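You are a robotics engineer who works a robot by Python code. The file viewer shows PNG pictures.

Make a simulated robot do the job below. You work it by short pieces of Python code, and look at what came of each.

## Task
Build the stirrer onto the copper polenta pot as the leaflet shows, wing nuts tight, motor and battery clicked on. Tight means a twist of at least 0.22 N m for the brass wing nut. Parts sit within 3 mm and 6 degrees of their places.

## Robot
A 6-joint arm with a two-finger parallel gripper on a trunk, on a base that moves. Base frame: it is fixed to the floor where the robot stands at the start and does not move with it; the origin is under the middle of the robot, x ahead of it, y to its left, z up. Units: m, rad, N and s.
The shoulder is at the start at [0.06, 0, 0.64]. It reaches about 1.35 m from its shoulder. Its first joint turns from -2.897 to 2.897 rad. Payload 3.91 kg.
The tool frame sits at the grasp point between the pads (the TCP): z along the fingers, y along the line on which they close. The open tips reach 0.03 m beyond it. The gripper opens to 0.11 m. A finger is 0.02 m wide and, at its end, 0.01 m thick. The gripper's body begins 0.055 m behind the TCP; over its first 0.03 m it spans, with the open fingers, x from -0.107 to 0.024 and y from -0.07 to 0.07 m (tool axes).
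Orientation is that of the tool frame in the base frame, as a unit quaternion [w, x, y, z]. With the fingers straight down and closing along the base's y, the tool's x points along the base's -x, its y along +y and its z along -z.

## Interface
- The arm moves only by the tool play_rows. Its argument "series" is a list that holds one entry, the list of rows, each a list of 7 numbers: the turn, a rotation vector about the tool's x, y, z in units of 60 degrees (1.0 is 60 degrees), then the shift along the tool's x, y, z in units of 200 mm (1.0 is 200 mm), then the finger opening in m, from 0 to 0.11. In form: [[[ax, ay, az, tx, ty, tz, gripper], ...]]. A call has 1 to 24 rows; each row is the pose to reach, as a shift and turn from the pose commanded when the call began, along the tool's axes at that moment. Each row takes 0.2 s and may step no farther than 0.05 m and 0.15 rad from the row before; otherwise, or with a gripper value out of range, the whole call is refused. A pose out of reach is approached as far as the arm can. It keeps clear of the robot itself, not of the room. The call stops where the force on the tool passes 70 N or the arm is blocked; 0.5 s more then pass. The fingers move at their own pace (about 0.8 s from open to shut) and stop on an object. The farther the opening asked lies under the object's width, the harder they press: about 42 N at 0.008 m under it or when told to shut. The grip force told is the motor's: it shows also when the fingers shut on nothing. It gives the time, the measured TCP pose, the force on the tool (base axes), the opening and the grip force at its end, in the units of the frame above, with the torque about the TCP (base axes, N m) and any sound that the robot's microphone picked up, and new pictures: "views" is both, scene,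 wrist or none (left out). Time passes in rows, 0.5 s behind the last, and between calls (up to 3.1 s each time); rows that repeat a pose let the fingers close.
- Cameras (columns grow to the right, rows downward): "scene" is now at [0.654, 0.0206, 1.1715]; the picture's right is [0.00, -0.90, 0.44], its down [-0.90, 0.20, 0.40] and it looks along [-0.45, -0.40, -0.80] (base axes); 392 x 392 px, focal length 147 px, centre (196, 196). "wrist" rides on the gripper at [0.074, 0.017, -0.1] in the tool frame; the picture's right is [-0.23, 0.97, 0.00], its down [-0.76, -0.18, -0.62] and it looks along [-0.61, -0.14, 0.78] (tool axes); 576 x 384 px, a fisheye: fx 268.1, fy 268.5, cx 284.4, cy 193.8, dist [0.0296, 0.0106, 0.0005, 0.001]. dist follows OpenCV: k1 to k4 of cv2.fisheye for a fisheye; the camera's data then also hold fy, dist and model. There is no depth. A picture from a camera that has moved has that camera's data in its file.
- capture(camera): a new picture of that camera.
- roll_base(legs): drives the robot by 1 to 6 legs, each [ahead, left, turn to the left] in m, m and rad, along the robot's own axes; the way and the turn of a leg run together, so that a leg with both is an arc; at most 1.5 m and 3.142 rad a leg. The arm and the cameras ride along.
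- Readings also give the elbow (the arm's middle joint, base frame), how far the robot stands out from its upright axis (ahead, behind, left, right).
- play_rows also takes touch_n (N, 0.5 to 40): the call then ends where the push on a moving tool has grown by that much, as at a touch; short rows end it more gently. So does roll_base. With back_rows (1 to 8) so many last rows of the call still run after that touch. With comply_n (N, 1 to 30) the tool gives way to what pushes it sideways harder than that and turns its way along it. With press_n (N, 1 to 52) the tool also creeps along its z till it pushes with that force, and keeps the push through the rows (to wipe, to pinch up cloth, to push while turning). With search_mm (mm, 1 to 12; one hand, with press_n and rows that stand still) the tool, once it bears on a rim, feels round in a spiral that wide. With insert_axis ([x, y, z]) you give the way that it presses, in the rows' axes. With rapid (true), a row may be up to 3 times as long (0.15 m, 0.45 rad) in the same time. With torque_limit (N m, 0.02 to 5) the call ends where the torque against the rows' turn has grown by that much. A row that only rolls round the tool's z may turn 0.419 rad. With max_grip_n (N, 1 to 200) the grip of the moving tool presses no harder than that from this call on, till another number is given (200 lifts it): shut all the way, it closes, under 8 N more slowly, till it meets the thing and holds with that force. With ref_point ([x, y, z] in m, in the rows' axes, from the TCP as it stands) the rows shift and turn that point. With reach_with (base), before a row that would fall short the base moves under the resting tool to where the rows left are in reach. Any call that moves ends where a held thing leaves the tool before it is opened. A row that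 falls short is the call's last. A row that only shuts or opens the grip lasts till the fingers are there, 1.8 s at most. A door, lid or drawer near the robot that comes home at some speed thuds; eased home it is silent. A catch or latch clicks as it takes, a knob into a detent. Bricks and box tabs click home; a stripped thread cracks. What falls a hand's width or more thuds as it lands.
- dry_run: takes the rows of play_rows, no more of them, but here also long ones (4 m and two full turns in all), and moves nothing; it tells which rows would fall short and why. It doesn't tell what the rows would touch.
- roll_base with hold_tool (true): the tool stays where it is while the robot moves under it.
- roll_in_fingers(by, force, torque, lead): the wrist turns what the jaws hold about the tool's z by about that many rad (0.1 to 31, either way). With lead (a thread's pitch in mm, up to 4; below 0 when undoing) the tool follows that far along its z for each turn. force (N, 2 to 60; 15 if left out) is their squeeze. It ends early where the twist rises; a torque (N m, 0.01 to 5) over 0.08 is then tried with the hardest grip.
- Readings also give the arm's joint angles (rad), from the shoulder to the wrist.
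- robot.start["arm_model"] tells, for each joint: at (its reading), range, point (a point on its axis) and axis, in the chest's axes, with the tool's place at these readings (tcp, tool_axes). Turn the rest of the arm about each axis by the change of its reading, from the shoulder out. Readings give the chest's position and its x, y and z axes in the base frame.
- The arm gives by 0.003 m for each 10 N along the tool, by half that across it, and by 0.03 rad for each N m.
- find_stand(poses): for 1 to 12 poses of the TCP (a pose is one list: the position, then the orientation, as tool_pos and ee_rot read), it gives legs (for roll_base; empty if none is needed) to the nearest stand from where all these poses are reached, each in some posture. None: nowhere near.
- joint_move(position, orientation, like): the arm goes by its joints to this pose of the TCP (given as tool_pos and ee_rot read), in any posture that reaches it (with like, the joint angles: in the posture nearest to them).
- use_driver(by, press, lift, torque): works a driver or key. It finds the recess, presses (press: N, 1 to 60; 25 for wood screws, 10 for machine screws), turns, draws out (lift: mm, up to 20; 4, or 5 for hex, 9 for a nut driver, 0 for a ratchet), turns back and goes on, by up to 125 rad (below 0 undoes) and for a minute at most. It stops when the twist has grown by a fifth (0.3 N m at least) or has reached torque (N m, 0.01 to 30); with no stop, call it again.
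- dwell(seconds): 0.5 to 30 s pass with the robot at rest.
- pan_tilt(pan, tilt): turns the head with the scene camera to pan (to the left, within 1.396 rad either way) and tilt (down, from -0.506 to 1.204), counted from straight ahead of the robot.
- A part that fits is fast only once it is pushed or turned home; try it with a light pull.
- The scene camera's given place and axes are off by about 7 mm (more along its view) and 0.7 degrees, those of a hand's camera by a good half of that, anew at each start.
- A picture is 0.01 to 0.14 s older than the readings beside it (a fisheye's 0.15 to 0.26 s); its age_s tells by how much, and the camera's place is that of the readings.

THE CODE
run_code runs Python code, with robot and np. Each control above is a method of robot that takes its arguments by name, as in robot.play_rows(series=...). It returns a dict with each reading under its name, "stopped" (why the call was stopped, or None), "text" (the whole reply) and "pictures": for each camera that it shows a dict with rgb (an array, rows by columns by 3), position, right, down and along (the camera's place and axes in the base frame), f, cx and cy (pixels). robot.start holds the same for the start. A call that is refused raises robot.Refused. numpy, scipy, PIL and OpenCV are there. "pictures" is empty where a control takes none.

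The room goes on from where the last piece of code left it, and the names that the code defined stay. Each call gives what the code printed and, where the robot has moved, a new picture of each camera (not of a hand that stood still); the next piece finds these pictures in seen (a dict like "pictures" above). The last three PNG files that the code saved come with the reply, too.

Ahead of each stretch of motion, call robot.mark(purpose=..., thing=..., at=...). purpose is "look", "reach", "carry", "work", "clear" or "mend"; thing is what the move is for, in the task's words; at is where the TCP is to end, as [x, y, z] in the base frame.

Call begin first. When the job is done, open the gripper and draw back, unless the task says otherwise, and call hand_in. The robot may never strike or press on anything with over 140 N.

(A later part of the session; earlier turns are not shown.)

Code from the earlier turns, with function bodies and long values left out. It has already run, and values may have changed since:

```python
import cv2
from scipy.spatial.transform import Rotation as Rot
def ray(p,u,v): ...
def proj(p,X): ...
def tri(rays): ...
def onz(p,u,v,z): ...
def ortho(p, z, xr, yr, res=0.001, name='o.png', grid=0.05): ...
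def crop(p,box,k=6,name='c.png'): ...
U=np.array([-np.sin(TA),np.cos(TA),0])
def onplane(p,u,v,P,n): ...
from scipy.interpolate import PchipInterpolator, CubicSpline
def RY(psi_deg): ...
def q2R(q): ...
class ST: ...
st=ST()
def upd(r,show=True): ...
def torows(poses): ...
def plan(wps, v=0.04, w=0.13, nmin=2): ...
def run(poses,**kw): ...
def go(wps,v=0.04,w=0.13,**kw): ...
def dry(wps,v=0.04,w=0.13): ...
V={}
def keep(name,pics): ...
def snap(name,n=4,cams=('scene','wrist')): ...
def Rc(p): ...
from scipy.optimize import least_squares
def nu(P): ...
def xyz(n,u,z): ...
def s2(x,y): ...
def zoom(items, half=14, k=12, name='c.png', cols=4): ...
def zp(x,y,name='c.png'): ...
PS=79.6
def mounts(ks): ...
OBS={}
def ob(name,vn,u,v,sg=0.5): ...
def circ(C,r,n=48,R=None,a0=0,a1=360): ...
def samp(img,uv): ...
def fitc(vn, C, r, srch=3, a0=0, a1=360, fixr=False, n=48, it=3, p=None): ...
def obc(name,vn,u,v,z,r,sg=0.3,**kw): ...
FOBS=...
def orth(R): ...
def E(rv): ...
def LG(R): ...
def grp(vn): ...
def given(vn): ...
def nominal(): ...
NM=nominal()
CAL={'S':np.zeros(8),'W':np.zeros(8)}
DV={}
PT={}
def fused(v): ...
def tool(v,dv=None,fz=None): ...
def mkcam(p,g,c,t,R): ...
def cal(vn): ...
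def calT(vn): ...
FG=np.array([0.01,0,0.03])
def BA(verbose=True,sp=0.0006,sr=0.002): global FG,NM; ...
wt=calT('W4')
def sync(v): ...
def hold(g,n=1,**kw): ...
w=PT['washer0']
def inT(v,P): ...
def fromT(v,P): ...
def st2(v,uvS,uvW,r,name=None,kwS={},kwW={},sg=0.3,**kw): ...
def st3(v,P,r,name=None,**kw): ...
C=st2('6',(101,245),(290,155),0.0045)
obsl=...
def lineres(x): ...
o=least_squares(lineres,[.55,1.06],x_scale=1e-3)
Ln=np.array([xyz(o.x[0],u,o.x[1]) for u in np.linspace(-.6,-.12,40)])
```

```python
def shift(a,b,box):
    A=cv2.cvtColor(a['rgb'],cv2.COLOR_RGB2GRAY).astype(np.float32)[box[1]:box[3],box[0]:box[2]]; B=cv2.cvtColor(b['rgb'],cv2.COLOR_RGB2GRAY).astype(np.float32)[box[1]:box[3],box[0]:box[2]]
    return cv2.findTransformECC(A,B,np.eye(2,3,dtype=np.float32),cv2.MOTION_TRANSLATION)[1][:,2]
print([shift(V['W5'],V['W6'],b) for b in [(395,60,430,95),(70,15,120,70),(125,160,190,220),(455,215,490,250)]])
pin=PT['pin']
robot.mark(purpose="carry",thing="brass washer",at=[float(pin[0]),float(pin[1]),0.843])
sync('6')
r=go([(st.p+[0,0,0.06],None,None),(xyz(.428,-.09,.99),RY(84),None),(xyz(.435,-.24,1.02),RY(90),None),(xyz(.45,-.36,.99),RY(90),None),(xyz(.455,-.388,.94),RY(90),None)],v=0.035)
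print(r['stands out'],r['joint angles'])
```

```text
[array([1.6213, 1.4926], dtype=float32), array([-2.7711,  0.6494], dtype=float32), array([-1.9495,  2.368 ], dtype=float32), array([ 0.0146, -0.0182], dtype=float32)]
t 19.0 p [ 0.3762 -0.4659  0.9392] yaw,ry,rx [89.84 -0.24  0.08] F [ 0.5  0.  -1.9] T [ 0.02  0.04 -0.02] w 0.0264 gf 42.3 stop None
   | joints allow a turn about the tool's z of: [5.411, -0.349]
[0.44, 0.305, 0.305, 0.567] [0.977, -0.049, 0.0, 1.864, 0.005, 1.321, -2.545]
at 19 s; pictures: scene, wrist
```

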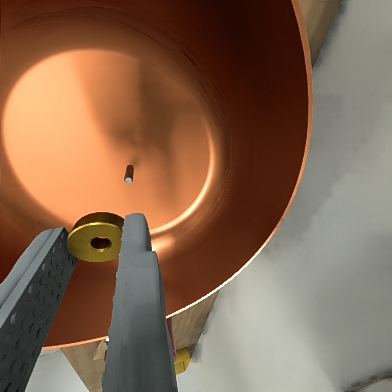

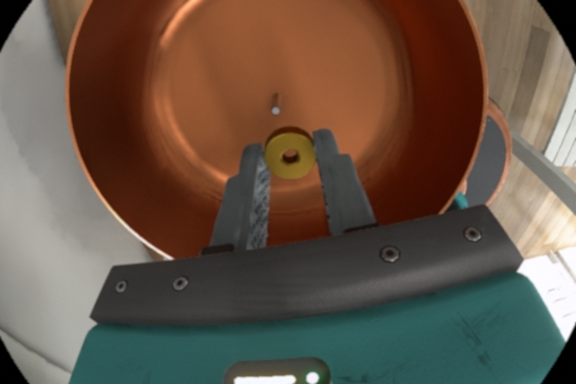

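```python
rr=snap('7',n=3); print(V['S7']['age_s'],V['W7']['age_s'])
STALE={'W4':np.zeros(4),'W5':np.zeros(4),'W7':np.zeros(4)}
def tool2(vn,dv=None,fz=None,sx=None):
    t,R=tool(vn[1:],dv,fz); sx=STALE.get(vn) if sx is None else sx
    if sx is not None: t=t+sx[:3]; R=E([0,0,sx[3]])@R
    return t,R
def cal(vn): return mkcam(V[vn],grp(vn),CAL[vn[0]],*tool2(vn))
def BA(verbose=True,sp=0.0006,sr=0.002,show=None):
    global NM,FG
    NM=nominal(); names=[n for n in OBS if len(OBS[n])>1]; vns=sorted({k for n in names for k in OBS[n]}); vs=sorted({k[1:] for k in vns}); fz={v:fused(v) for v in vs}; sk=[k for k in STALE if k in vns]
    P0=[tri([ray(cal(k),*o[:2]) for k,o in OBS[n].items()])[0] for n in names]
    x0=np.r_[CAL['S'],CAL['W'],FG,np.concatenate([DV.get(v,np.zeros(6)) for v in vs]),np.concatenate([STALE[k] for k in sk]),np.ravel(P0)]; nv=len(vs); i1=19+6*nv; i2=i1+4*len(sk)
    idx={k:[i for i,n in enumerate(names) if k in OBS[n]] for k in vns}; O={k:np.array([OBS[names[i]][k] for i in idx[k]]) for k in vns}
    FO={c:np.array([f[1:] for f in FOBS if f[0]==c]) for c in 'SW'}
    def rimg(x,k):
        j=vs.index(k[1:]); sx=x[i1+4*sk.index(k):][:4] if k in sk else None
        q=mkcam(V[k],grp(k),x[:8] if k[0]=='S' else x[8:16],*tool2(k,x[19+6*j:25+6*j],fz[k[1:]],sx))
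        return ((proj(q,x[i2:].reshape(-1,3)[idx[k]])-O[k][:,:2])/O[k][:,2:]).ravel()
    def rfin(x,cc):
        f=FO[cc]; fg=x[16:19]; q=mkcam(V[cc+'4'],cc,x[:8] if cc=='S' else x[8:16],np.zeros(3),np.eye(3))
        return ((proj(q,np.c_[f[:,1]*fg[0],f[:,2]*(f[:,0]/2+fg[1]),0*f[:,0]+fg[2]])-f[:,3:5])/f[:,5:]).ravel()
    mu=np.zeros(i2); mu[16:19]=[.01,0,.03]
    sg=np.r_[[.005,.005,.008,.01,.01,.01,.004,1],[.003,.003,.005,.006,.006,.006,.004,1],[.001,.001,.0005],np.tile([sp,sp,sp,sr,sr,sr],nv),np.tile([.002,.002,.004,.005],len(sk))]
    blocks=[]
    for k in vns:
        j=vs.index(k[1:]); cols=list(range(0,7) if k[0]=='S' else range(8,15))+list(range(19+6*j,25+6*j))+[i2+3*i+a for i in idx[k] for a in range(3)]
        if k in sk: cols+=list(range(i1+4*sk.index(k),i1+4*sk.index(k)+4))
        blocks.append((lambda x,k=k:rimg(x,k),cols))
    for cc in 'SW': blocks.append((lambda x,cc=cc:rfin(x,cc),list(range(19))))
    def res(x): return np.concatenate([f(x) for f,_ in blocks]+[(x[:i2]-mu)/sg])
    def jac(x):
        Js=[]
        for f,cols in blocks:
            f0=f(x); J=np.zeros((len(f0),len(x)))
            for c in cols:
                y=x.copy(); y[c]+=1e-6; J[:,c]=(f(y)-f0)/1e-6
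            Js.append(J)
        return np.vstack(Js+[np.eye(i2,len(x))/sg[:,None]])
    o=least_squares(res,x0,jac,loss='soft_l1',f_scale=1.5,x_scale=1e-3,max_nfev=15); x=o.x
    CAL['S'],CAL['W'],FG=x[:8],x[8:16],x[16:19]
    for v,d in zip(vs,x[19:i1].reshape(-1,6)): DV[v]=d
    for k,d in zip(sk,x[i1:i2].reshape(-1,4)): STALE[k]=d
    sd=np.sqrt(np.diag(np.linalg.inv(o.jac.T@o.jac)))
    for n,P in zip(names,x[i2:].reshape(-1,3)): PT[n]=P
    for k in vns:
        for i,e,oo in zip(idx[k],rimg(x,k).reshape(-1,2),O[k]):
            if np.abs(e).max()>2.7: print('  res',names[i],k,(e*oo[2]).round(2))
    print('cost',round(o.cost,1),'n',len(o.fun),len(x),'S',CAL['S'][:7],'W',CAL['W'][:7],'FG',FG)
    if verbose:
        for v in vs: print('dv',v,DV[v])
        print(STALE)
    for n,s_ in zip(names,sd[i2:].reshape(-1,3)):
        if verbose or (show and n in show): print(n,PT[n],nu(PT[n]),s_)
obc('bT0','W6',413.5,80.5,0.8327,0.0026); obc('bB0','S6',47,379,0.833,0.004,sg=0.6)
C=st2('7',(101,245),(290,156),0.0045); HW=inT('7',C)
zoom([('S7',(129,176)),('W7',(276,104))],half=16,k=20)
def rimfit(vn,a0,a1,z):
    for rr_ in (0.127,0.130): print(vn,z,[np.round(x,4) for x in fitc(vn,[*PT['pin'][:2],z],rr_,srch=3,a0=a0,a1=a1,n=80)[:3]])
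for z in (0.905,0.915):
    for vn,pts in (('W7',[(84,2),(70,55),(69,110),(85,175),(118,220),(165,257),(466,2),(484,55),(485,120),(467,185),(447,210)]),('S7',[(296,2),(307,60),(311,110),(304,175),(280,230),(240,275),(200,300),(170,316),(80,342),(50,345)])):
        P=np.array([onz(cal(vn),u,v,z)[:2] for u,v in pts]); o=least_squares(lambda c:np.linalg.norm(P-c[:2],axis=1)-c[2],[.4,-.45,.12]); print(z,vn,o.x,o.fun.std().round(4))
```

```text
0.033 0.185
bT0 W6 [ 0.3472 -0.1185  0.8327] 0.0029 0.11 [413.41  80.42]
bB0 S6 [ 0.3355 -0.1842  0.833 ] 0.0044 0.28 [ 46.99 378.71]
None C [ 0.3758 -0.4666  0.9161] nu [ 0.4538 -0.3911  0.9161] tool [0.0006 0.0003 0.0232] gap 0.0002 r 0.0044 0.0045 rms 0.22 0.32 [100.5 243. ] [290.9 156.8]
0.905 W7 [ 0.3868 -0.461   0.1373] 0.0013
0.905 S7 [ 0.3915 -0.4746  0.1362] 0.0017
0.915 W7 [ 0.3849 -0.4667  0.127 ] 0.0012
0.915 S7 [ 0.3936 -0.4657  0.1186] 0.0015
at 19 s; pictures: c.png
```

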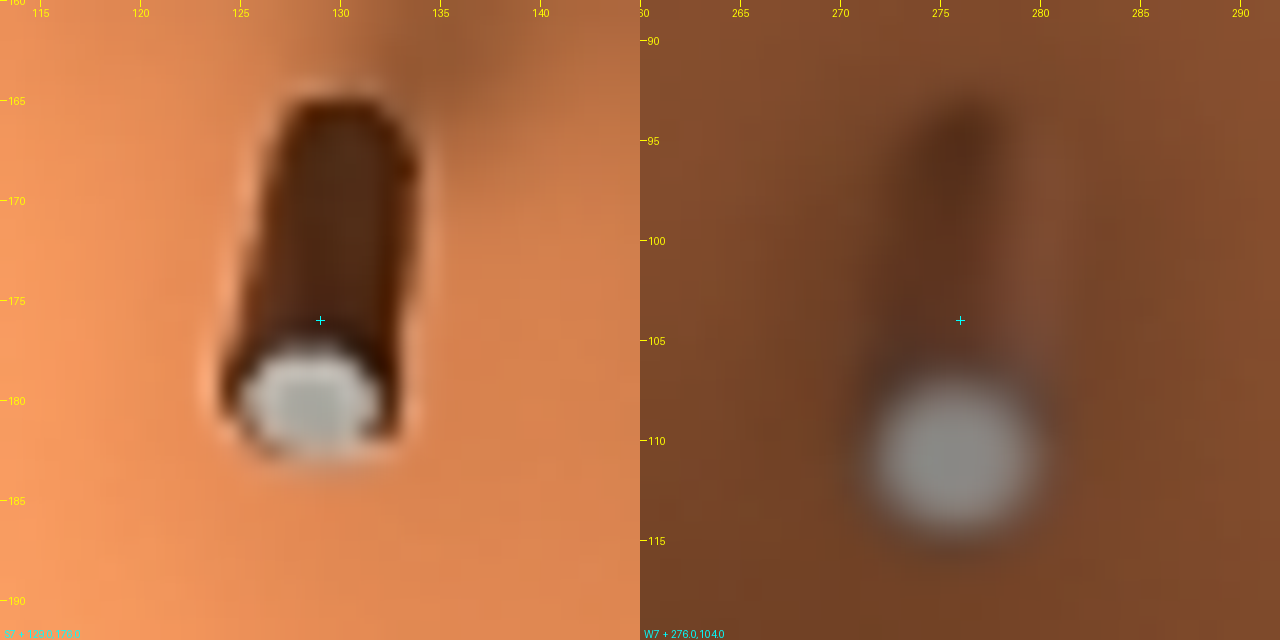

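```python
ob('pin','S7',128.6,180.3,0.3); ob('pin','W7',275.7,111,0.3)
BA(False,show=['pin'])
def plan(wps,v=0.04,w=0.13,settle=True):
    P=[st.p];Rs=[st.R];G=[st.g]
    for p,R,g in wps:
        P.append(np.array(p,float));Rs.append(Rs[-1] if R is None else R);G.append(G[-1] if g is None else g)
    P=np.array(P); rv=np.array([Rot.from_matrix(st.R.T@R).as_rotvec() for R in Rs])
    seg=np.maximum(np.maximum(np.linalg.norm(np.diff(P,axis=0),axis=1)/v,np.linalg.norm(np.diff(rv,axis=0),axis=1)/w),1e-3)
    T=np.r_[0,np.cumsum(seg)]; f=PchipInterpolator(T,np.c_[P,rv,G])
    tt=np.linspace(0,T[-1],800); X=f(tt)
    ds=np.maximum(np.maximum(np.linalg.norm(np.diff(X[:,:3],axis=0),axis=1)/v,np.linalg.norm(np.diff(X[:,3:6],axis=0),axis=1)/w),1e-7)
    S=np.r_[0,np.cumsum(ds)]; n=1
    while True:
        wt=np.ones(n)
        if n>=2: wt[-1]=0.3
        if n>=3: wt[0]=0.5
        if n>=4: wt[-2]=0.7
        if wt.sum()>=S[-1]: break
        n+=1
    if settle: wt=np.r_[wt,0.06,0.005]
    ss=np.cumsum(wt)/wt.sum()*S[-1]; X=f(np.interp(ss,S,tt))
    return [(x[:3],st.R@Rot.from_rotvec(x[3:6]).as_matrix(),x[6]) for x in X]
def go(wps,v=0.04,w=0.13,settle=True,**kw): return run(plan(wps,v,w,settle),**kw)
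sync('7'); R=RY(90)
tgt=PT['pin']+[0,0,0.035+0.009]-R@HW; print(tgt)
r=go([(tgt,R,None)],v=0.02)
rr=snap('8',n=4)
C=st3('8',fromT('8',HW),0.0045,srch=2); 
P=st3('8',PT['pin'],0.003,srch=3)
zoom([('S8',P,[circ(P,.003,12)]),('W8',P,[circ(P,.003,12)])],half=20,k=16)
```

```text
res washer0 W3 [-0.33  0.89]
cost 38.9 n 263 142 S [ 0.0033 -0.0026 -0.0065 -0.0057 -0.0057  0.0093 -0.0021] W [-0.0037  0.0009  0.002   0.0003  0.0005  0.0064  0.0002] FG [0.0099 0.0011 0.0295]
pin [ 0.386  -0.4652  0.8403] [ 0.4637 -0.3878  0.8403] [0.0006 0.0007 0.0016]
[ 0.3863 -0.4646  0.9075]
t 20.1 p [ 0.3855 -0.4638  0.9081] yaw,ry,rx [90.16  0.32  0.16] F [-0.5  0.1 -0.9] T [0.03 0.   0.  ] w 0.0264 gf 41.3 stop None
   | joints allow a turn about the tool's z of: [5.411, -0.349]
None C [ 0.386  -0.4641  0.8847] nu [ 0.4634 -0.3868  0.8847] tool [0.0008 0.0002 0.0234] gap 0.0001 r 0.0044 0.0046 rms 0.31 0.28 [100.3 243. ] [290.5 156.5]
None C [ 0.3861 -0.4654  0.8401] nu [ 0.4637 -0.3881  0.8401] tool [ 0.0021 -0.0001  0.0681] gap 0.0005 r 0.0029 0.0028 rms 0.23 0.22 [113.2 201. ] [287.4 121.4]
at 20 s; pictures: scene, wrist, c.png
```

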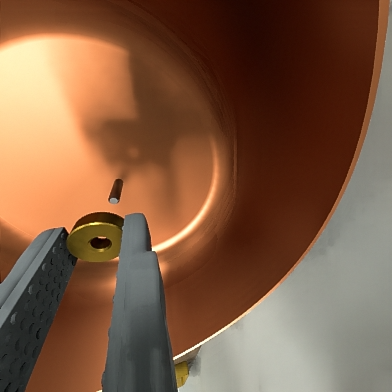

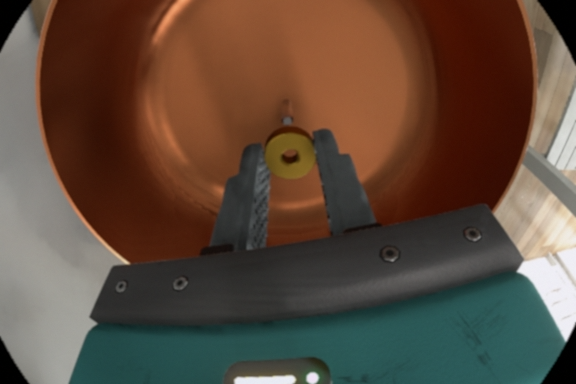

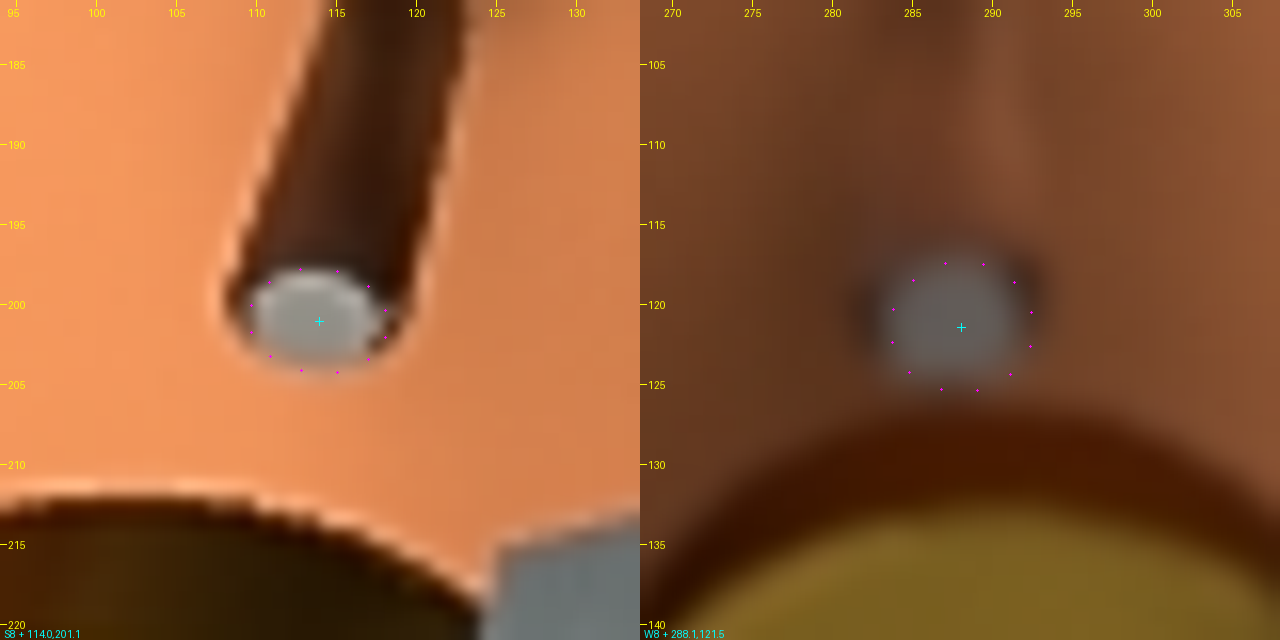

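```python
ob('pin','S8',113.5,201,0.3); ob('pin','W8',287.4,121.4,0.3); HW=inT('8',C)
sync('8'); d=P-C
def down(dxy,zs,zend,touch=8,v0=0.005,v1=0.003,**kw):
    # shift by dxy while sinking to zs, then sink slowly to zend; ends at a touch
    p0=st.p.copy(); n0=max(1,int(np.ceil((p0[2]-zs)/v0))); ps=[]
    for i in range(1,n0+1):
        a=min(1,i/max(1,0.7*n0)); ps.append((np.array([p0[0]+a*dxy[0],p0[1]+a*dxy[1],p0[2]+(zs-p0[2])*i/n0]),st.R,st.g))
    n1=int(np.ceil((zs-zend)/v1))
    for i in range(1,n1+1): ps.append((np.array([p0[0]+dxy[0],p0[1]+dxy[1],zs+(zend-zs)*i/n1]),st.R,st.g))
    return run(ps,touch_n=touch,**kw)
r=down(d,0.876,0.840,touch=8)
```

```text
t 24.6 p [ 0.3885 -0.4637  0.8406] yaw,ry,rx [90.    0.41  0.08] F [-2.1 -2.7  0.7] T [-0.09  0.1  -0.01] w 0.0264 gf 41.6 stop None
   | joints allow a turn about the tool's z of: [5.411, -0.349]
at 25 s; pictures: scene, wrist
```

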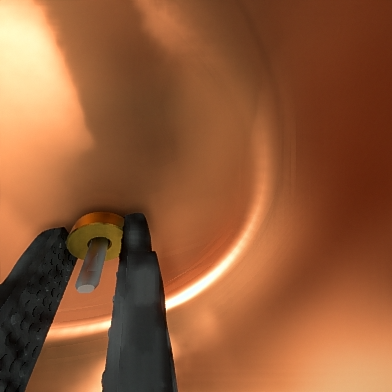

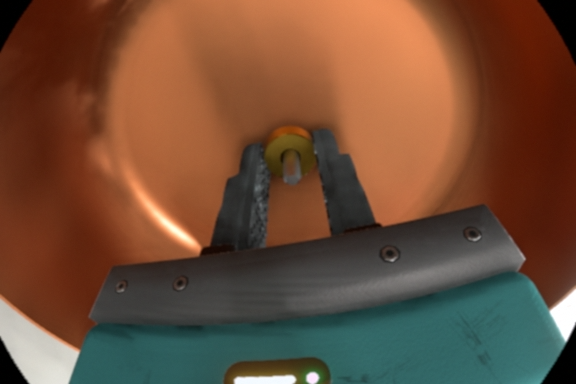

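```python
robot.mark(purpose="clear",thing="brass washer",at=[0.386,-0.465,0.841])
r=hold(0.036)
rr=snap('9',n=4)
P=st2('9',(86,289),(292,178),0.003,'pin',srch=3)
C=st2('9',(100,243),(290,156),0.0137,kwS=dict(a0=160,a1=360),kwW=dict(a0=-20,a1=180))
sh=PT['shaft0']; L=np.array([[sh[0],sh[1],z] for z in np.arange(.81,.96,.01)])
zoom([('S4',(300,115),[L]),('W4',(125,200),[L]),('S0',(170,150),[L]),('W0',(195,100),[L])],half=95,k=4,cols=2)
# wall foot (table's rear edge)
for vn,uvs in {'W4':[(20,24),(127,215)],'S4':[(330,2),(250,260)],'W0':[(327,123),(20,157)],'S0':[(48.7,85),(300,145)],'S3':[(312,2),(220,195)]}.items():
    print(vn,[nu(onz(cal(vn),*uv,0.808)) for uv in uvs])
print(nu(tri([ray(cal('S0'),890/3,380/3),ray(cal('W0'),226/3,634/3),ray(cal('S1'),384/3,381/3)])[0]))
```

```text
t 25.1 p [ 0.3874 -0.4654  0.841 ] yaw,ry,rx [90.16  0.08 -0.08] F [-0.2  0.   0.2] T [-0.04  0.01 -0.02] w 0.0363 gf 0.2 stop None
   | mean force: [-0.56, -0.7, -0.03]
   | joints allow a turn about the tool's z of: [5.411, -0.349]
pin C [ 0.3859 -0.4673  0.8399] nu [ 0.4639 -0.39    0.8399] tool [0.0025 0.0018 0.0006] gap 0.0002 r 0.0029 0.004 rms 0.23 0.39 [ 84.9 289.2] [293.7 177.8]
None C [ 0.3865 -0.4663  0.8153] nu [ 0.4643 -0.3888  0.8153] tool [0.0015 0.0012 0.0253] gap 0.0002 r 0.0136 0.0137 rms 0.21 0.2 [ 99.4 241.8] [291.6 153.3]
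W4 [array([ 0.6779, -0.1982,  0.808 ]), array([0.682 , 0.0814, 0.808 ])]
S4 [array([0.6775, 0.1341, 0.808 ]), array([ 0.6673, -0.3159,  0.808 ])]
W0 [array([0.6815, 0.2344, 0.808 ]), array([ 0.6768, -0.4928,  0.808 ])]
S0 [array([0.6852, 0.2324, 0.808 ]), array([ 0.6773, -0.5111,  0.808 ])]
S3 [array([ 0.6779, -0.0047,  0.808 ]), array([ 0.6812, -0.5141,  0.808 ])]
[ 0.6868 -0.1309  1.0073]
at 25 s; pictures: scene, wrist, c.png
```

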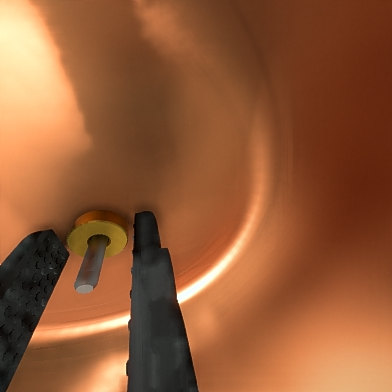

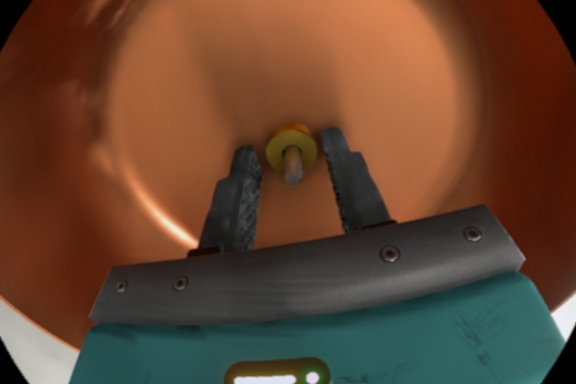

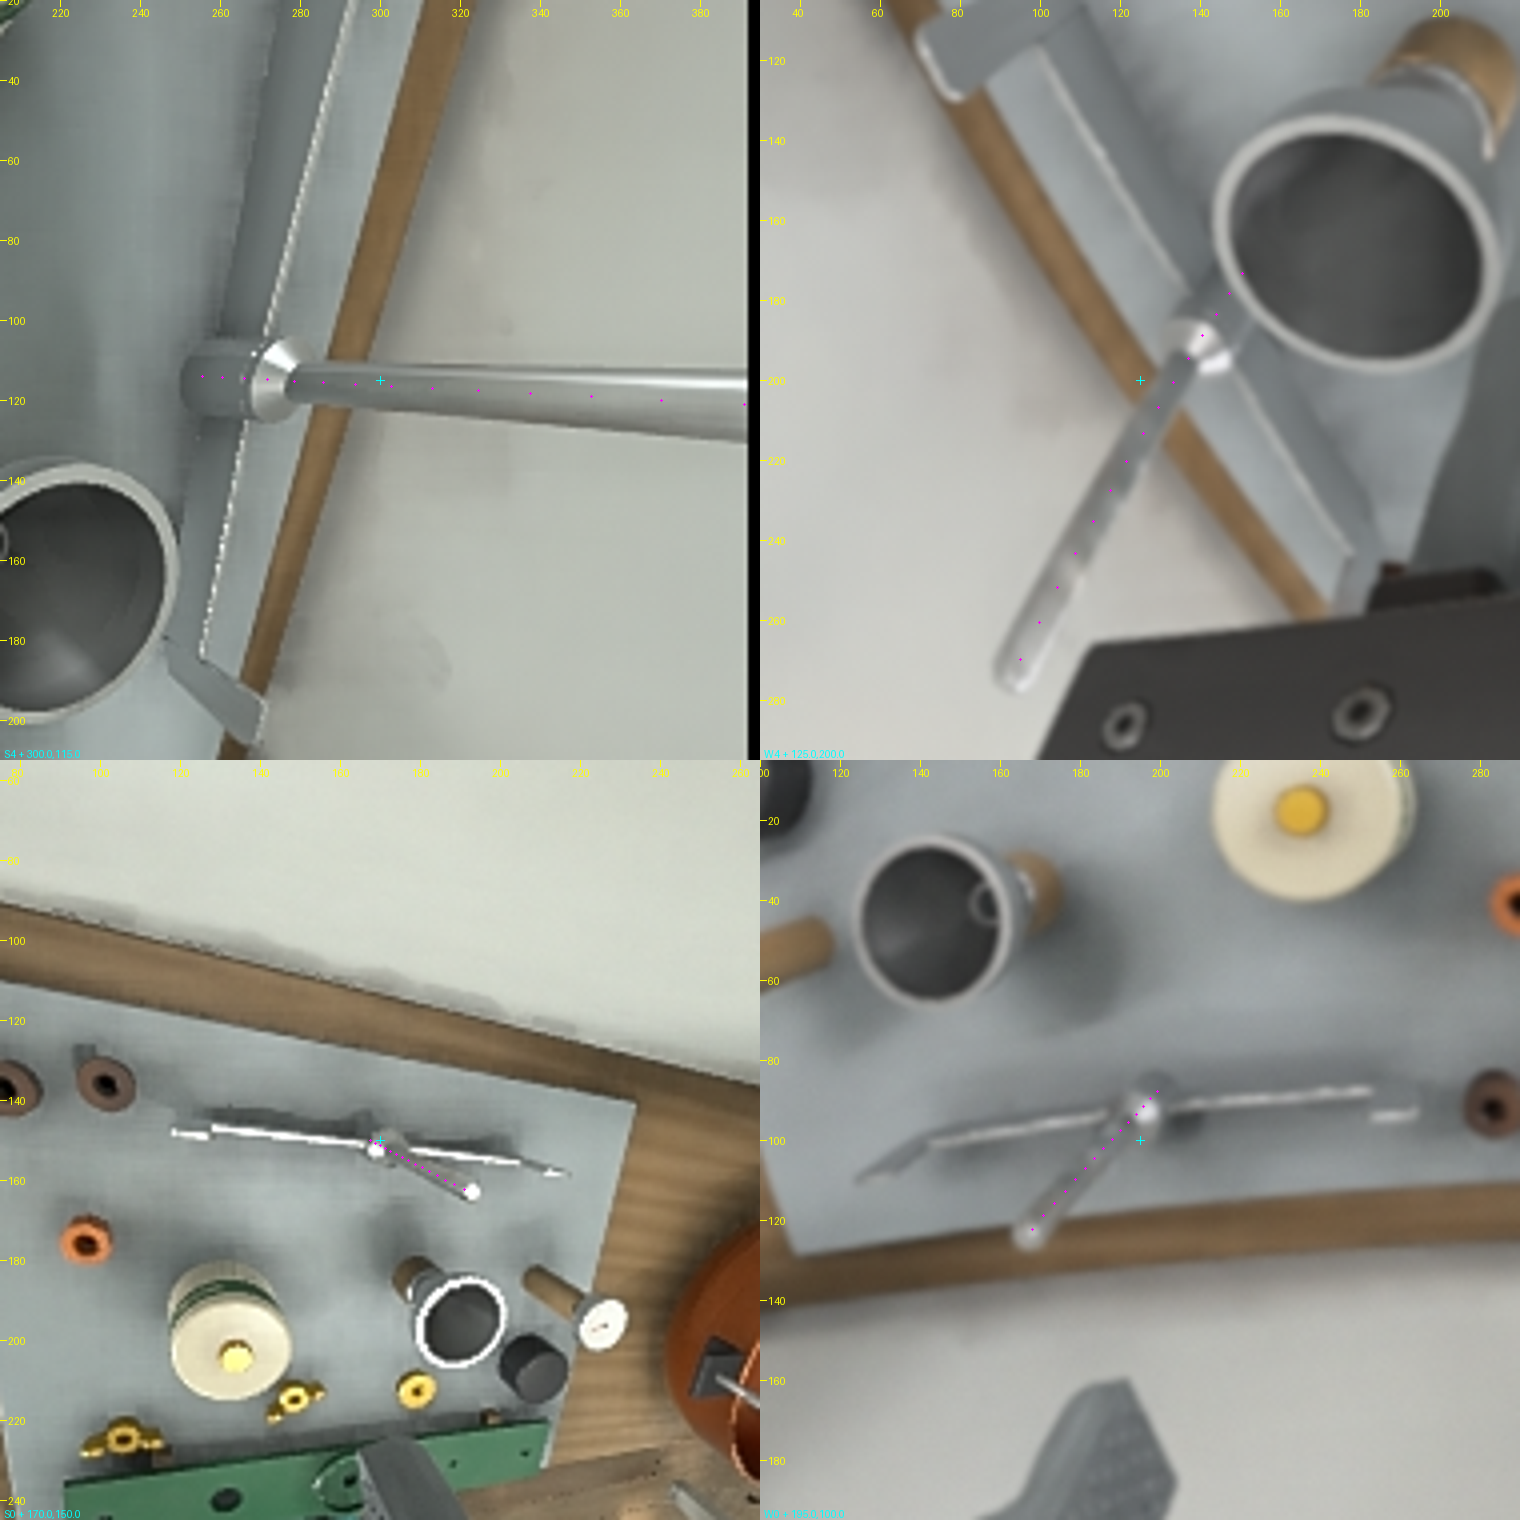

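```python
del OBS['pin']['W9']; del OBS['pin']['S9']
sync('9'); sh=PT['shaft0']; print(nu(sh))
robot.mark(purpose="reach",thing="stirrer paddle",at=[float(sh[0]),float(sh[1]),0.935])
r=go([(st.p+[0,0,0.085],None,0.036),(xyz(.45,-.35,1.0),None,None),(xyz(.445,-.2,1.02),None,None),(xyz(.465,-.02,1.02),None,None),(xyz(.595,.0276,1.0),RY(88),0.03)],v=0.04)
print(r['stands out'],r['stands out'][0]+0.0016-st.p[0],r['joint angles'])
rr=snap('10',n=4)
```

```text
[0.6033 0.0279 0.9543]
t 29.7 p [ 0.5897 -0.0794  0.9994] yaw,ry,rx [87.89  0.17 -0.32] F [ 0.   0.4 -0.4] T [ 0.   -0.02 -0.02] w 0.0305 gf 0.0 stop None
   | joints allow a turn about the tool's z of: [4.538, -1.222]
[0.656, 0.305, 0.305, 0.305] 0.06790000000000007 [0.15, -0.103, 0.0, 1.81, -0.003, 1.435, -1.682]
at 30 s; pictures: scene, wrist
```

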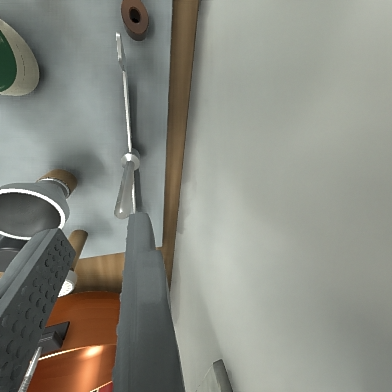

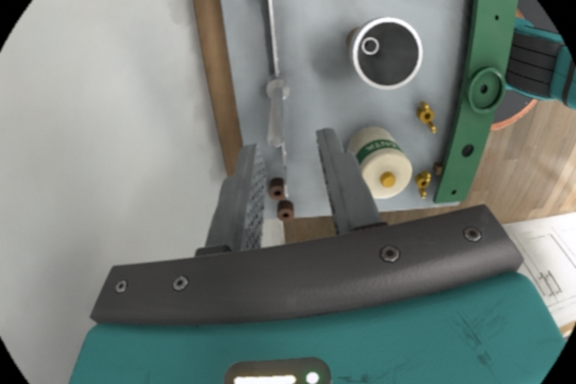

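```python
def auto(vn,name,r,sg=0.3,**kw):
    uv=proj(cal(vn),PT[name]); C,rr_,e,uv2=fitc(vn,PT[name],r,**kw); print(name,vn,'d',(uv2-uv).round(2),'r',round(rr_,4),'rms',round(e,2)); 
    if e<0.45 and abs(rr_-r)<0.25*r: ob(name,vn,*uv2,sg)
    else: print('   skipped')
for nme,r_ in [('funnel0',.025),('bC0',.0057),('bT0',.0027),('knob0',.0075),('sp1',.0042),('sp2',.0042)]: auto('W10',nme,r_,sg=0.3 if nme[0] in 'fb' else 0.5,srch=2.5)
auto('S10','sp2',.0046,srch=3)
zoom([('S10',PT['shaft0']),('W10',PT['shaft0']),('S10',(131,161)),('W10',(277,90)),('S10',PT['sp2']),('W10',(281,198)),('W10',(427,116)),('W10',(435,186))],half=25,k=8)
```

```text
funnel0 W10 d [0.39 0.24] r 0.0255 rms 0.12
bC0 W10 d [-0.1   0.56] r 0.0052 rms 0.11
bT0 W10 d [-0.14  1.22] r 0.0023 rms 0.13
knob0 W10 d [-0.39 -0.04] r 0.0068 rms 0.18
sp1 W10 d [-0.52  1.07] r 0.0034 rms 0.2
sp2 W10 d [-0.35  0.31] r 0.0037 rms 0.22
sp2 S10 d [-0.66 -2.71] r 0.005 rms 0.28
at 30 s; pictures: c.png
```

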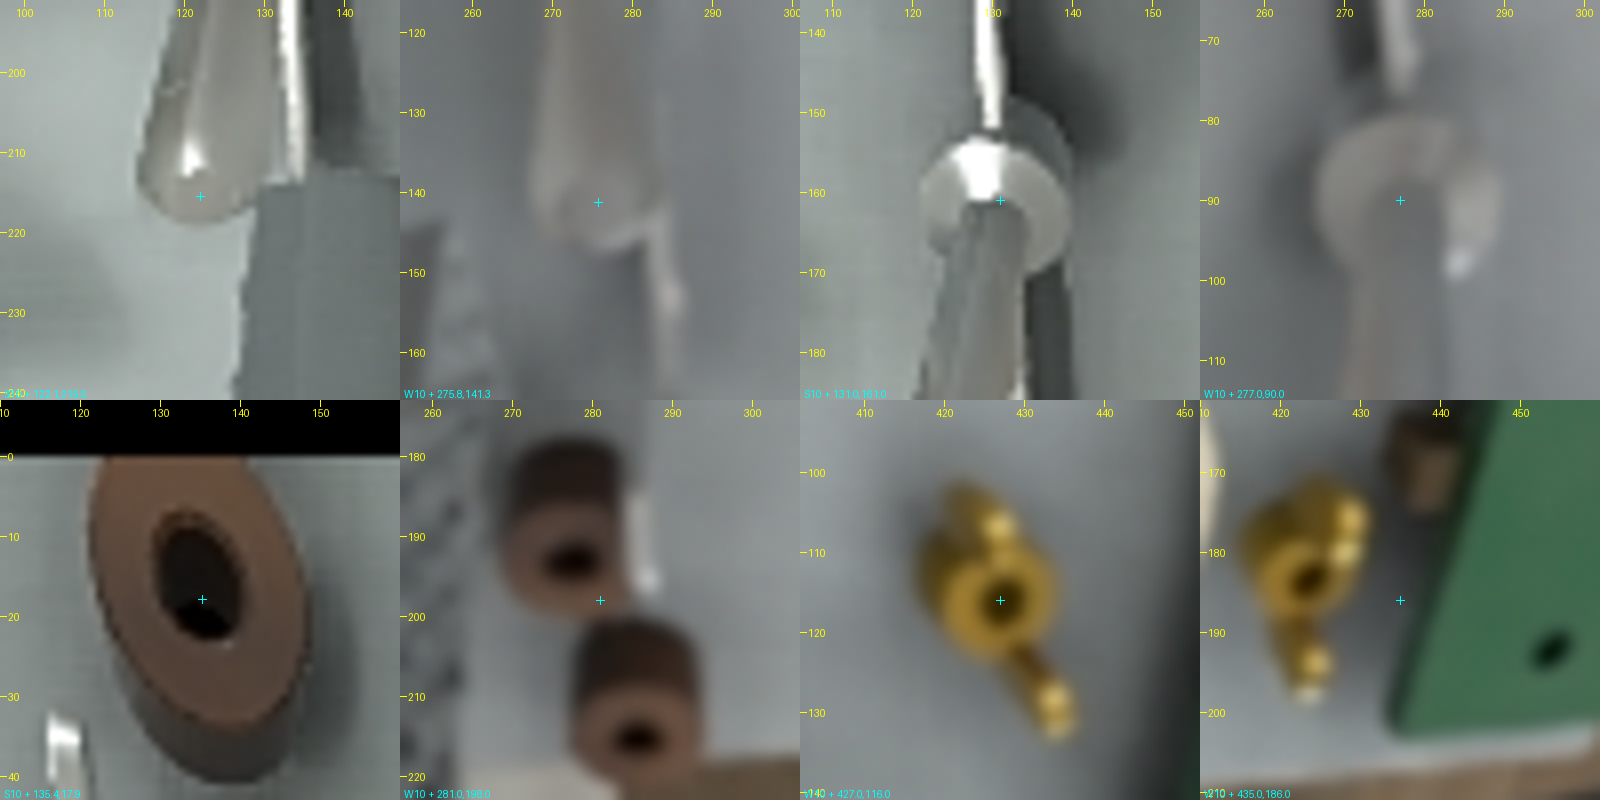

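```python
ob('shaft0','S10',121.5,215.3,.5); ob('shaft0','W10',276.5,142.3,.6); ob('sp2','S10',134.7,15.5,.6)
for a in [('W10',427.2,116),('S4',98.2,60),('W4',301,179.2),('S0',148.6,215)]: ob('wn1',*a)
for a in [('W10',423.5,183.4),('S0',106,225)]: ob('wn2',*a)
for a in [('W10',454,192.2),('S0',101,245.2)]: ob('bA0',*a)
obc('bF0','W10',468,150,.8327,.009); obc('bF0','S0',131.6,240,.8327,.009)
BA(False,show=['shaft0','wn1','wn2','bA0','bF0','bC0','bT0','bB0','sp1','sp2','orange0','knob0','studA'])
a=onz(cal('S10'),130,150,.842);b=onz(cal('S10'),125.5,72,.842); print(nu(a),nu(b))
a=onz(cal('W10'),277,75,.842);b=onz(cal('W10'),269.5,2,.842); print(nu(a),nu(b))
sync('10'); sh=PT['shaft0']
r=go([([sh[0],sh[1],0.985],RY(88),0.03),([sh[0],sh[1],0.937],None,0.024)],v=0.02)
rr=snap('11',n=3)
zoom([('S11',PT['shaft0']),('W11',PT['shaft0'])],half=50,k=8); print(inT('11',sh),inT('11',sh-[0,0,.045]))
```

```text
bF0 W10 [0.38   0.0471 0.8327] 0.0095 0.15 [467.88 150.61]
bF0 S0 [0.3788 0.0464 0.8327] 0.0096 0.15 [131.61 240.13]
  res washer0 W3 [-0.33  0.9 ]
cost 45.0 n 317 166 S [ 0.003  -0.0022 -0.0063 -0.0054 -0.0053  0.0095 -0.0027] W [-0.0034  0.0008  0.0027  0.0001  0.0011  0.0068 -0.0031] FG [0.0098 0.001  0.0295]
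shaft0 [ 0.5983 -0.0813  0.9546] [0.6031 0.0281 0.9546] [0.0005 0.0005 0.0008]
studA [ 0.413  -0.3151  0.948 ] [ 0.4631 -0.2354  0.948 ] [0.0009 0.001  0.0015]
bC0 [ 0.3632 -0.0356  0.8325] [0.3636 0.0306 0.8325] [0.0006 0.0005 0.001 ]
bT0 [ 0.3471 -0.1182  0.8327] [ 0.3627 -0.0536  0.8327] [0.0005 0.0005 0.0009]
bB0 [ 0.334  -0.1853  0.8328] [ 0.362  -0.122   0.8328] [0.0006 0.0007 0.0008]
orange0 [0.5629 0.0779 0.832 ] [0.5396 0.1782 0.832 ] [0.0007 0.0007 0.0022]
sp1 [0.6375 0.0898 0.8295] [0.6108 0.2034 0.8295] [0.0007 0.0007 0.0016]
sp2 [0.637  0.0499 0.8307] [0.6175 0.1641 0.8307] [0.0006 0.0006 0.0015]
knob0 [0.5116 0.0215 0.8905] [0.4993 0.1135 0.8905] [0.0005 0.0005 0.0011]
wn1 [ 0.4376 -0.0084  0.8233] [0.4319 0.0707 0.8233] [0.0005 0.0006 0.0012]
wn2 [0.4401 0.092  0.8242] [0.4163 0.1699 0.8242] [0.0013 0.0015 0.0023]
bA0 [0.3922 0.1145 0.8327] [0.365  0.1834 0.8327] [0.0017 0.0017 0.0023]
bF0 [0.3792 0.0466 0.8328] [0.3646 0.1143 0.8328] [0.0013 0.001  0.0017]
[0.604  0.0436 0.842 ] [0.6061 0.1195 0.842 ]
[0.6032 0.0129 0.842 ] [ 0.6031 -0.0561  0.842 ]
t 32.0 p [ 0.597  -0.0811  0.9366] yaw,ry,rx [87.89 -0.08  0.08] F [-0.9 -0.2 -0.4] T [-0.01  0.05  0.  ] w 0.0245 gf 0.1 stop None
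   | joints allow a turn about the tool's z of: [4.712, -1.222]
[ 0.0002 -0.0011 -0.0184] [ 0.0002 -0.001   0.0266]
at 32 s; pictures: scene, wrist, c.png
```

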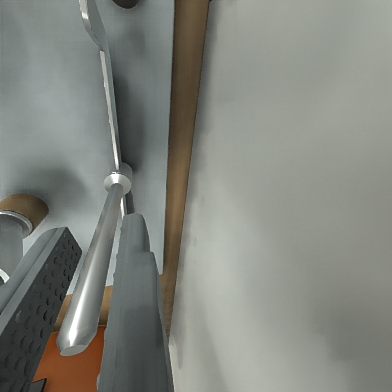

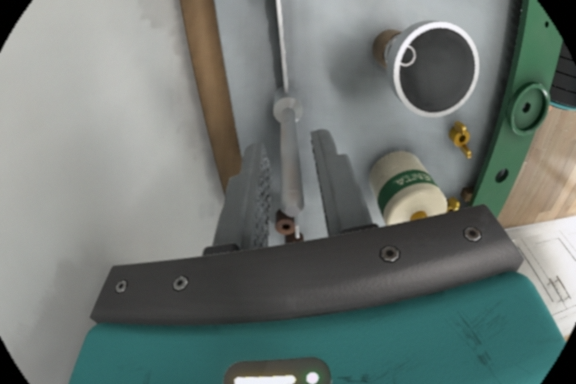

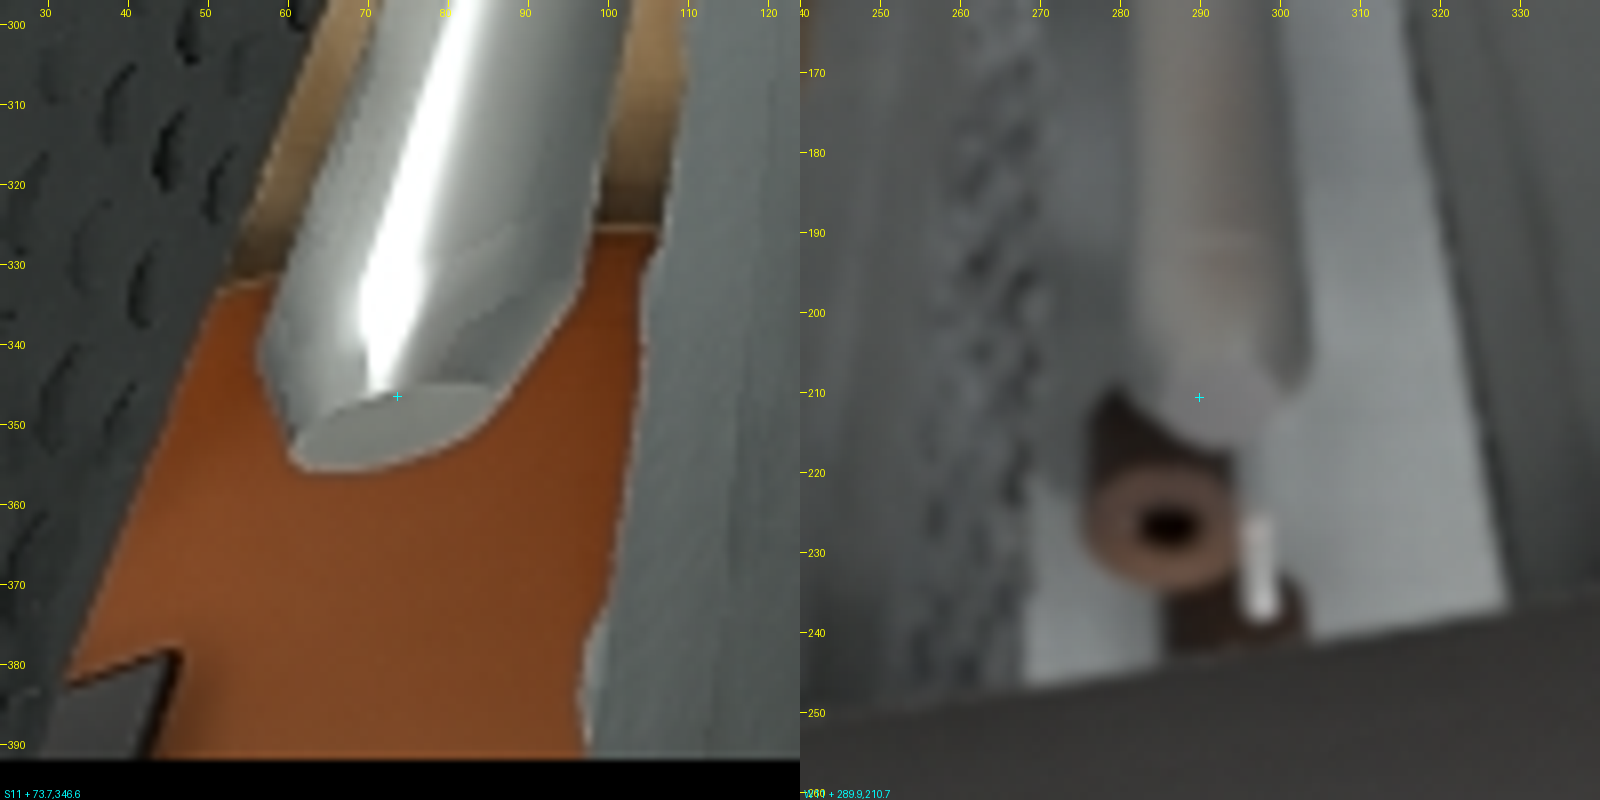

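```python
ob('shaft0','S11',74,350.3,.7); ob('shaft0','W11',292.7,211.3,.6)
for nme,r_ in [('funnel0',.025),('bC0',.0055),('bF0',.0095),('wn1',.004)]: auto('W11',nme,r_,sg=0.4,srch=2.5)
r=hold(0.0)
rr=snap('12',n=3)
assert 0.006<st.w<0.012
pin=PT['pin']
robot.mark(purpose="carry",thing="stirrer paddle",at=[float(pin[0]),float(pin[1]),0.942])
sync('12'); p0=st.p.copy(); n0=nu(p0)
r=go([(p0+[0,0,0.02],None,None),(p0+[0,0,0.075],None,None),(xyz(.58,n0[1],1.06),None,None),(xyz(.46,-0.01,1.085),None,None),(xyz(.44,-.2,1.095),None,None),(xyz(.455,-.375,1.085),None,None),([pin[0],pin[1],1.05],RY(88),None),([pin[0],pin[1],1.015],RY(88),None)],v=0.036)
rr=snap('13',n=4)
```

```text
funnel0 W11 d [ 1.88 -1.  ] r 0.0255 rms 0.11
bC0 W11 d [ 1.64 -0.92] r 0.0052 rms 0.18
bF0 W11 d [ 1.56 -0.82] r 0.0095 rms 0.16
wn1 W11 d [ 1.84 -0.52] r 0.0036 rms 0.13
t 32.5 p [ 0.5975 -0.0812  0.9364] yaw,ry,rx [87.89  0.08  0.08] F [ 0.4 -0.8 -0.2] T [ 0.02 -0.02 -0.03] w 0.0092 gf 41.9 stop None
   | mean force: [-0.17, -0.16, 0.22]
   | joints allow a turn about the tool's z of: [4.712, -1.222]
t 37.8 p [ 0.386  -0.4676  1.0121] yaw,ry,rx [88.22 -0.25  0.4 ] F [-0.1 -0.5 -2.7] T [0.   0.01 0.01] w 0.0091 gf 42.1 stop None
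   | joints allow a turn about the tool's z of: [5.411, -0.349]
at 38 s; pictures: scene, wrist
```

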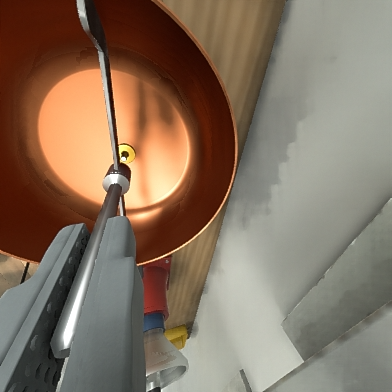

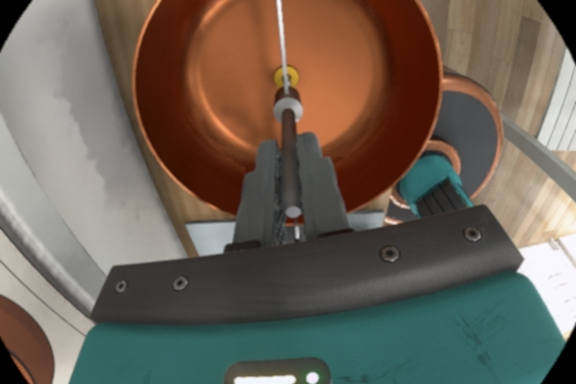

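```python
Ch=st2('13',(116.5,182),(289,109),0.0105,srch=2.5)
Cw=st2('13',(125.5,154),(286,77.5),0.0137,srch=2.5)
Ct=tri([ray(cal('S13'),66,350),ray(cal('W13'),293.7,211.5)])[0]; print(inT('13',Ct))
C11=st2('11',(118,183),(288,109),0.0105,srch=2.5)
Cb=Ch-[0,0,C11[2]-0.811]
ov=[circ(Ch,.0105,24),circ(Cb,.0105,24),circ(Cw,.0137,24),circ(Cw+[0,0,.0246],.003,8)]
zoom([('S13',(120,168),ov),('W13',(287,93),ov)],half=36,k=11)
```

```text
None C [ 0.3866 -0.4669  0.9208] nu [ 0.4645 -0.3895  0.9208] tool [-0.0001  0.      0.092 ] gap 0.0001 r 0.011 0.0112 rms 0.19 0.18 [116.6 185.3] [288.2 111.7]
None C [ 0.3865 -0.4662  0.8153] nu [ 0.4643 -0.3887  0.8153] tool [-0.0002  0.0003  0.1975] gap 0.0005 r 0.0137 0.0131 rms 0.21 0.17 [125.1 154.5] [286.5  78.2]
[-0.0004  0.0004 -0.0187]
None C [ 0.5978 -0.0811  0.8435] nu [0.6027 0.0281 0.8435] tool [ 0.0002 -0.0004  0.0927] gap 0.0004 r 0.0111 0.0113 rms 0.11 0.14 [117.9 185.3] [288.1 111.2]
at 38 s; pictures: c.png
```

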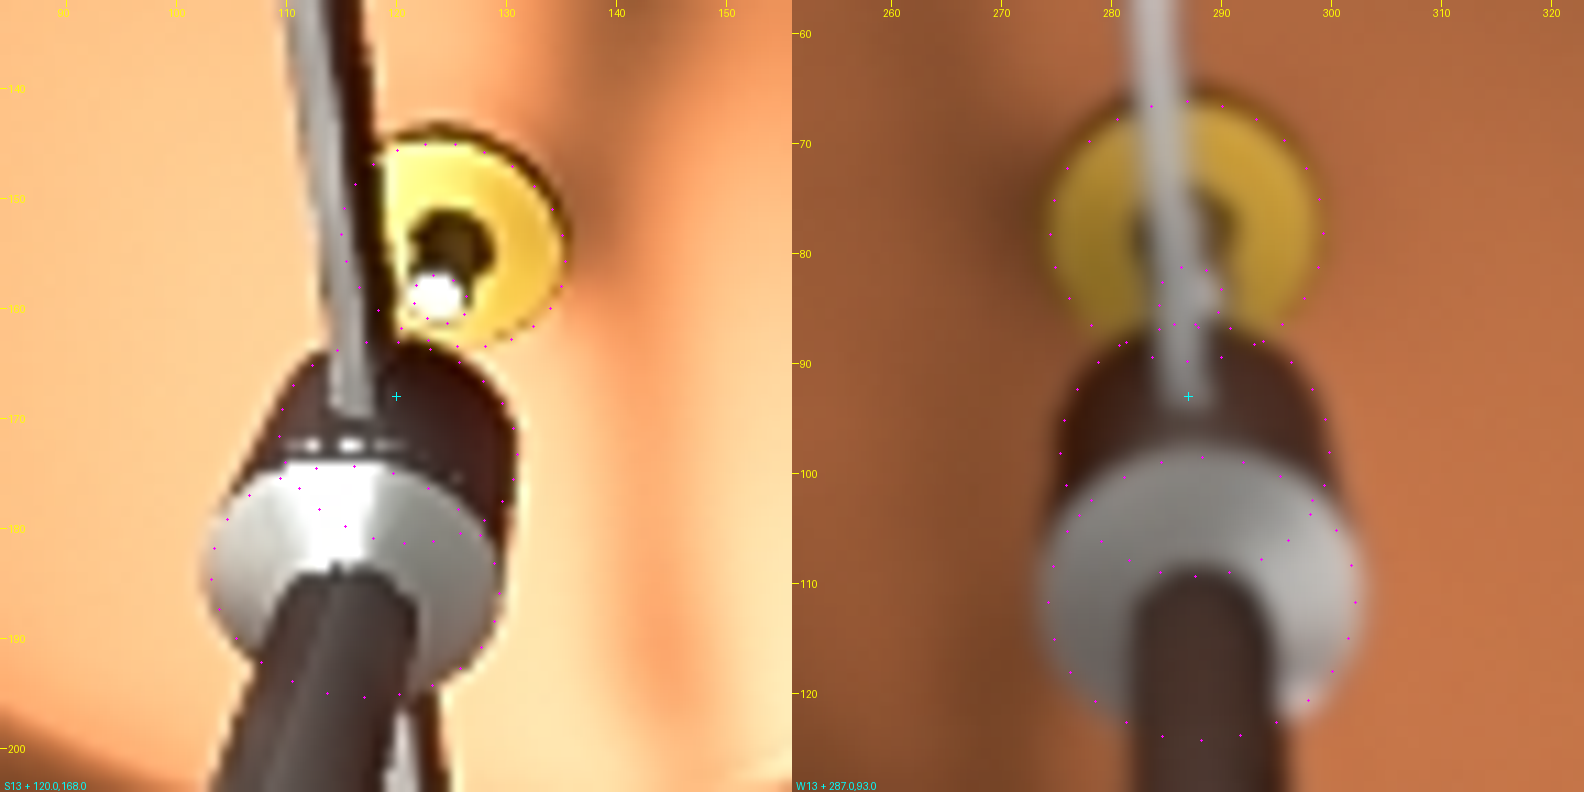

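```python
ob('washer1','S13',125.1,154.5,.3); ob('washer1','W13',286.5,78.2,.3); ob('pin','S13',123.6,158.8,.4); ob('washer1','S9',99.4,241.8,.3); ob('washer1','W9',291.6,153.3,.3)
HH=inT('13',Ch); sync('13'); d=Cw-Ch
r=go([(st.p+[d[0],d[1],-0.043],RY(88),None)],v=0.02)
rr=snap('14',n=4)
Ch=st3('14',fromT('14',HH),0.011,srch=2)
Cw2=st3('14',Cw,0.0137,srch=2.5,kwS=dict(a0=-20,a1=90),kwW=dict(a0=190,a1=350),fixr=True)
Cb=Ch-[0,0,.0325]
ov=[circ(Ch,.011,24),circ(Cb,.011,24),circ(Cw2,.0137,24)]
zoom([('S14',(120,175),ov),('W14',(287,100),ov)],half=36,k=11)
```

```text
t 39.2 p [ 0.3857 -0.4666  0.9708] yaw,ry,rx [87.57 -0.08 -0.08] F [ 0.2  0.3 -2.6] T [-0.02  0.01  0.01] w 0.0091 gf 41.7 stop None
   | joints allow a turn about the tool's z of: [5.411, -0.524]
None C [ 0.3858 -0.4663  0.8783] nu [ 0.4637 -0.389   0.8783] tool [-0.      0.      0.0924] gap 0.0002 r 0.011 0.0108 rms 0.17 0.15 [116.6 185.2] [288.  111.4]
None C [ 0.3872 -0.4659  0.8158] nu [ 0.4649 -0.3883  0.8158] tool [-0.0006 -0.0013  0.1548] gap 0.0001 r 0.0137 0.0137 rms 0.3 0.24 [124.2 163.1] [286.1  89.4]
at 39 s; pictures: scene, wrist, c.png
```

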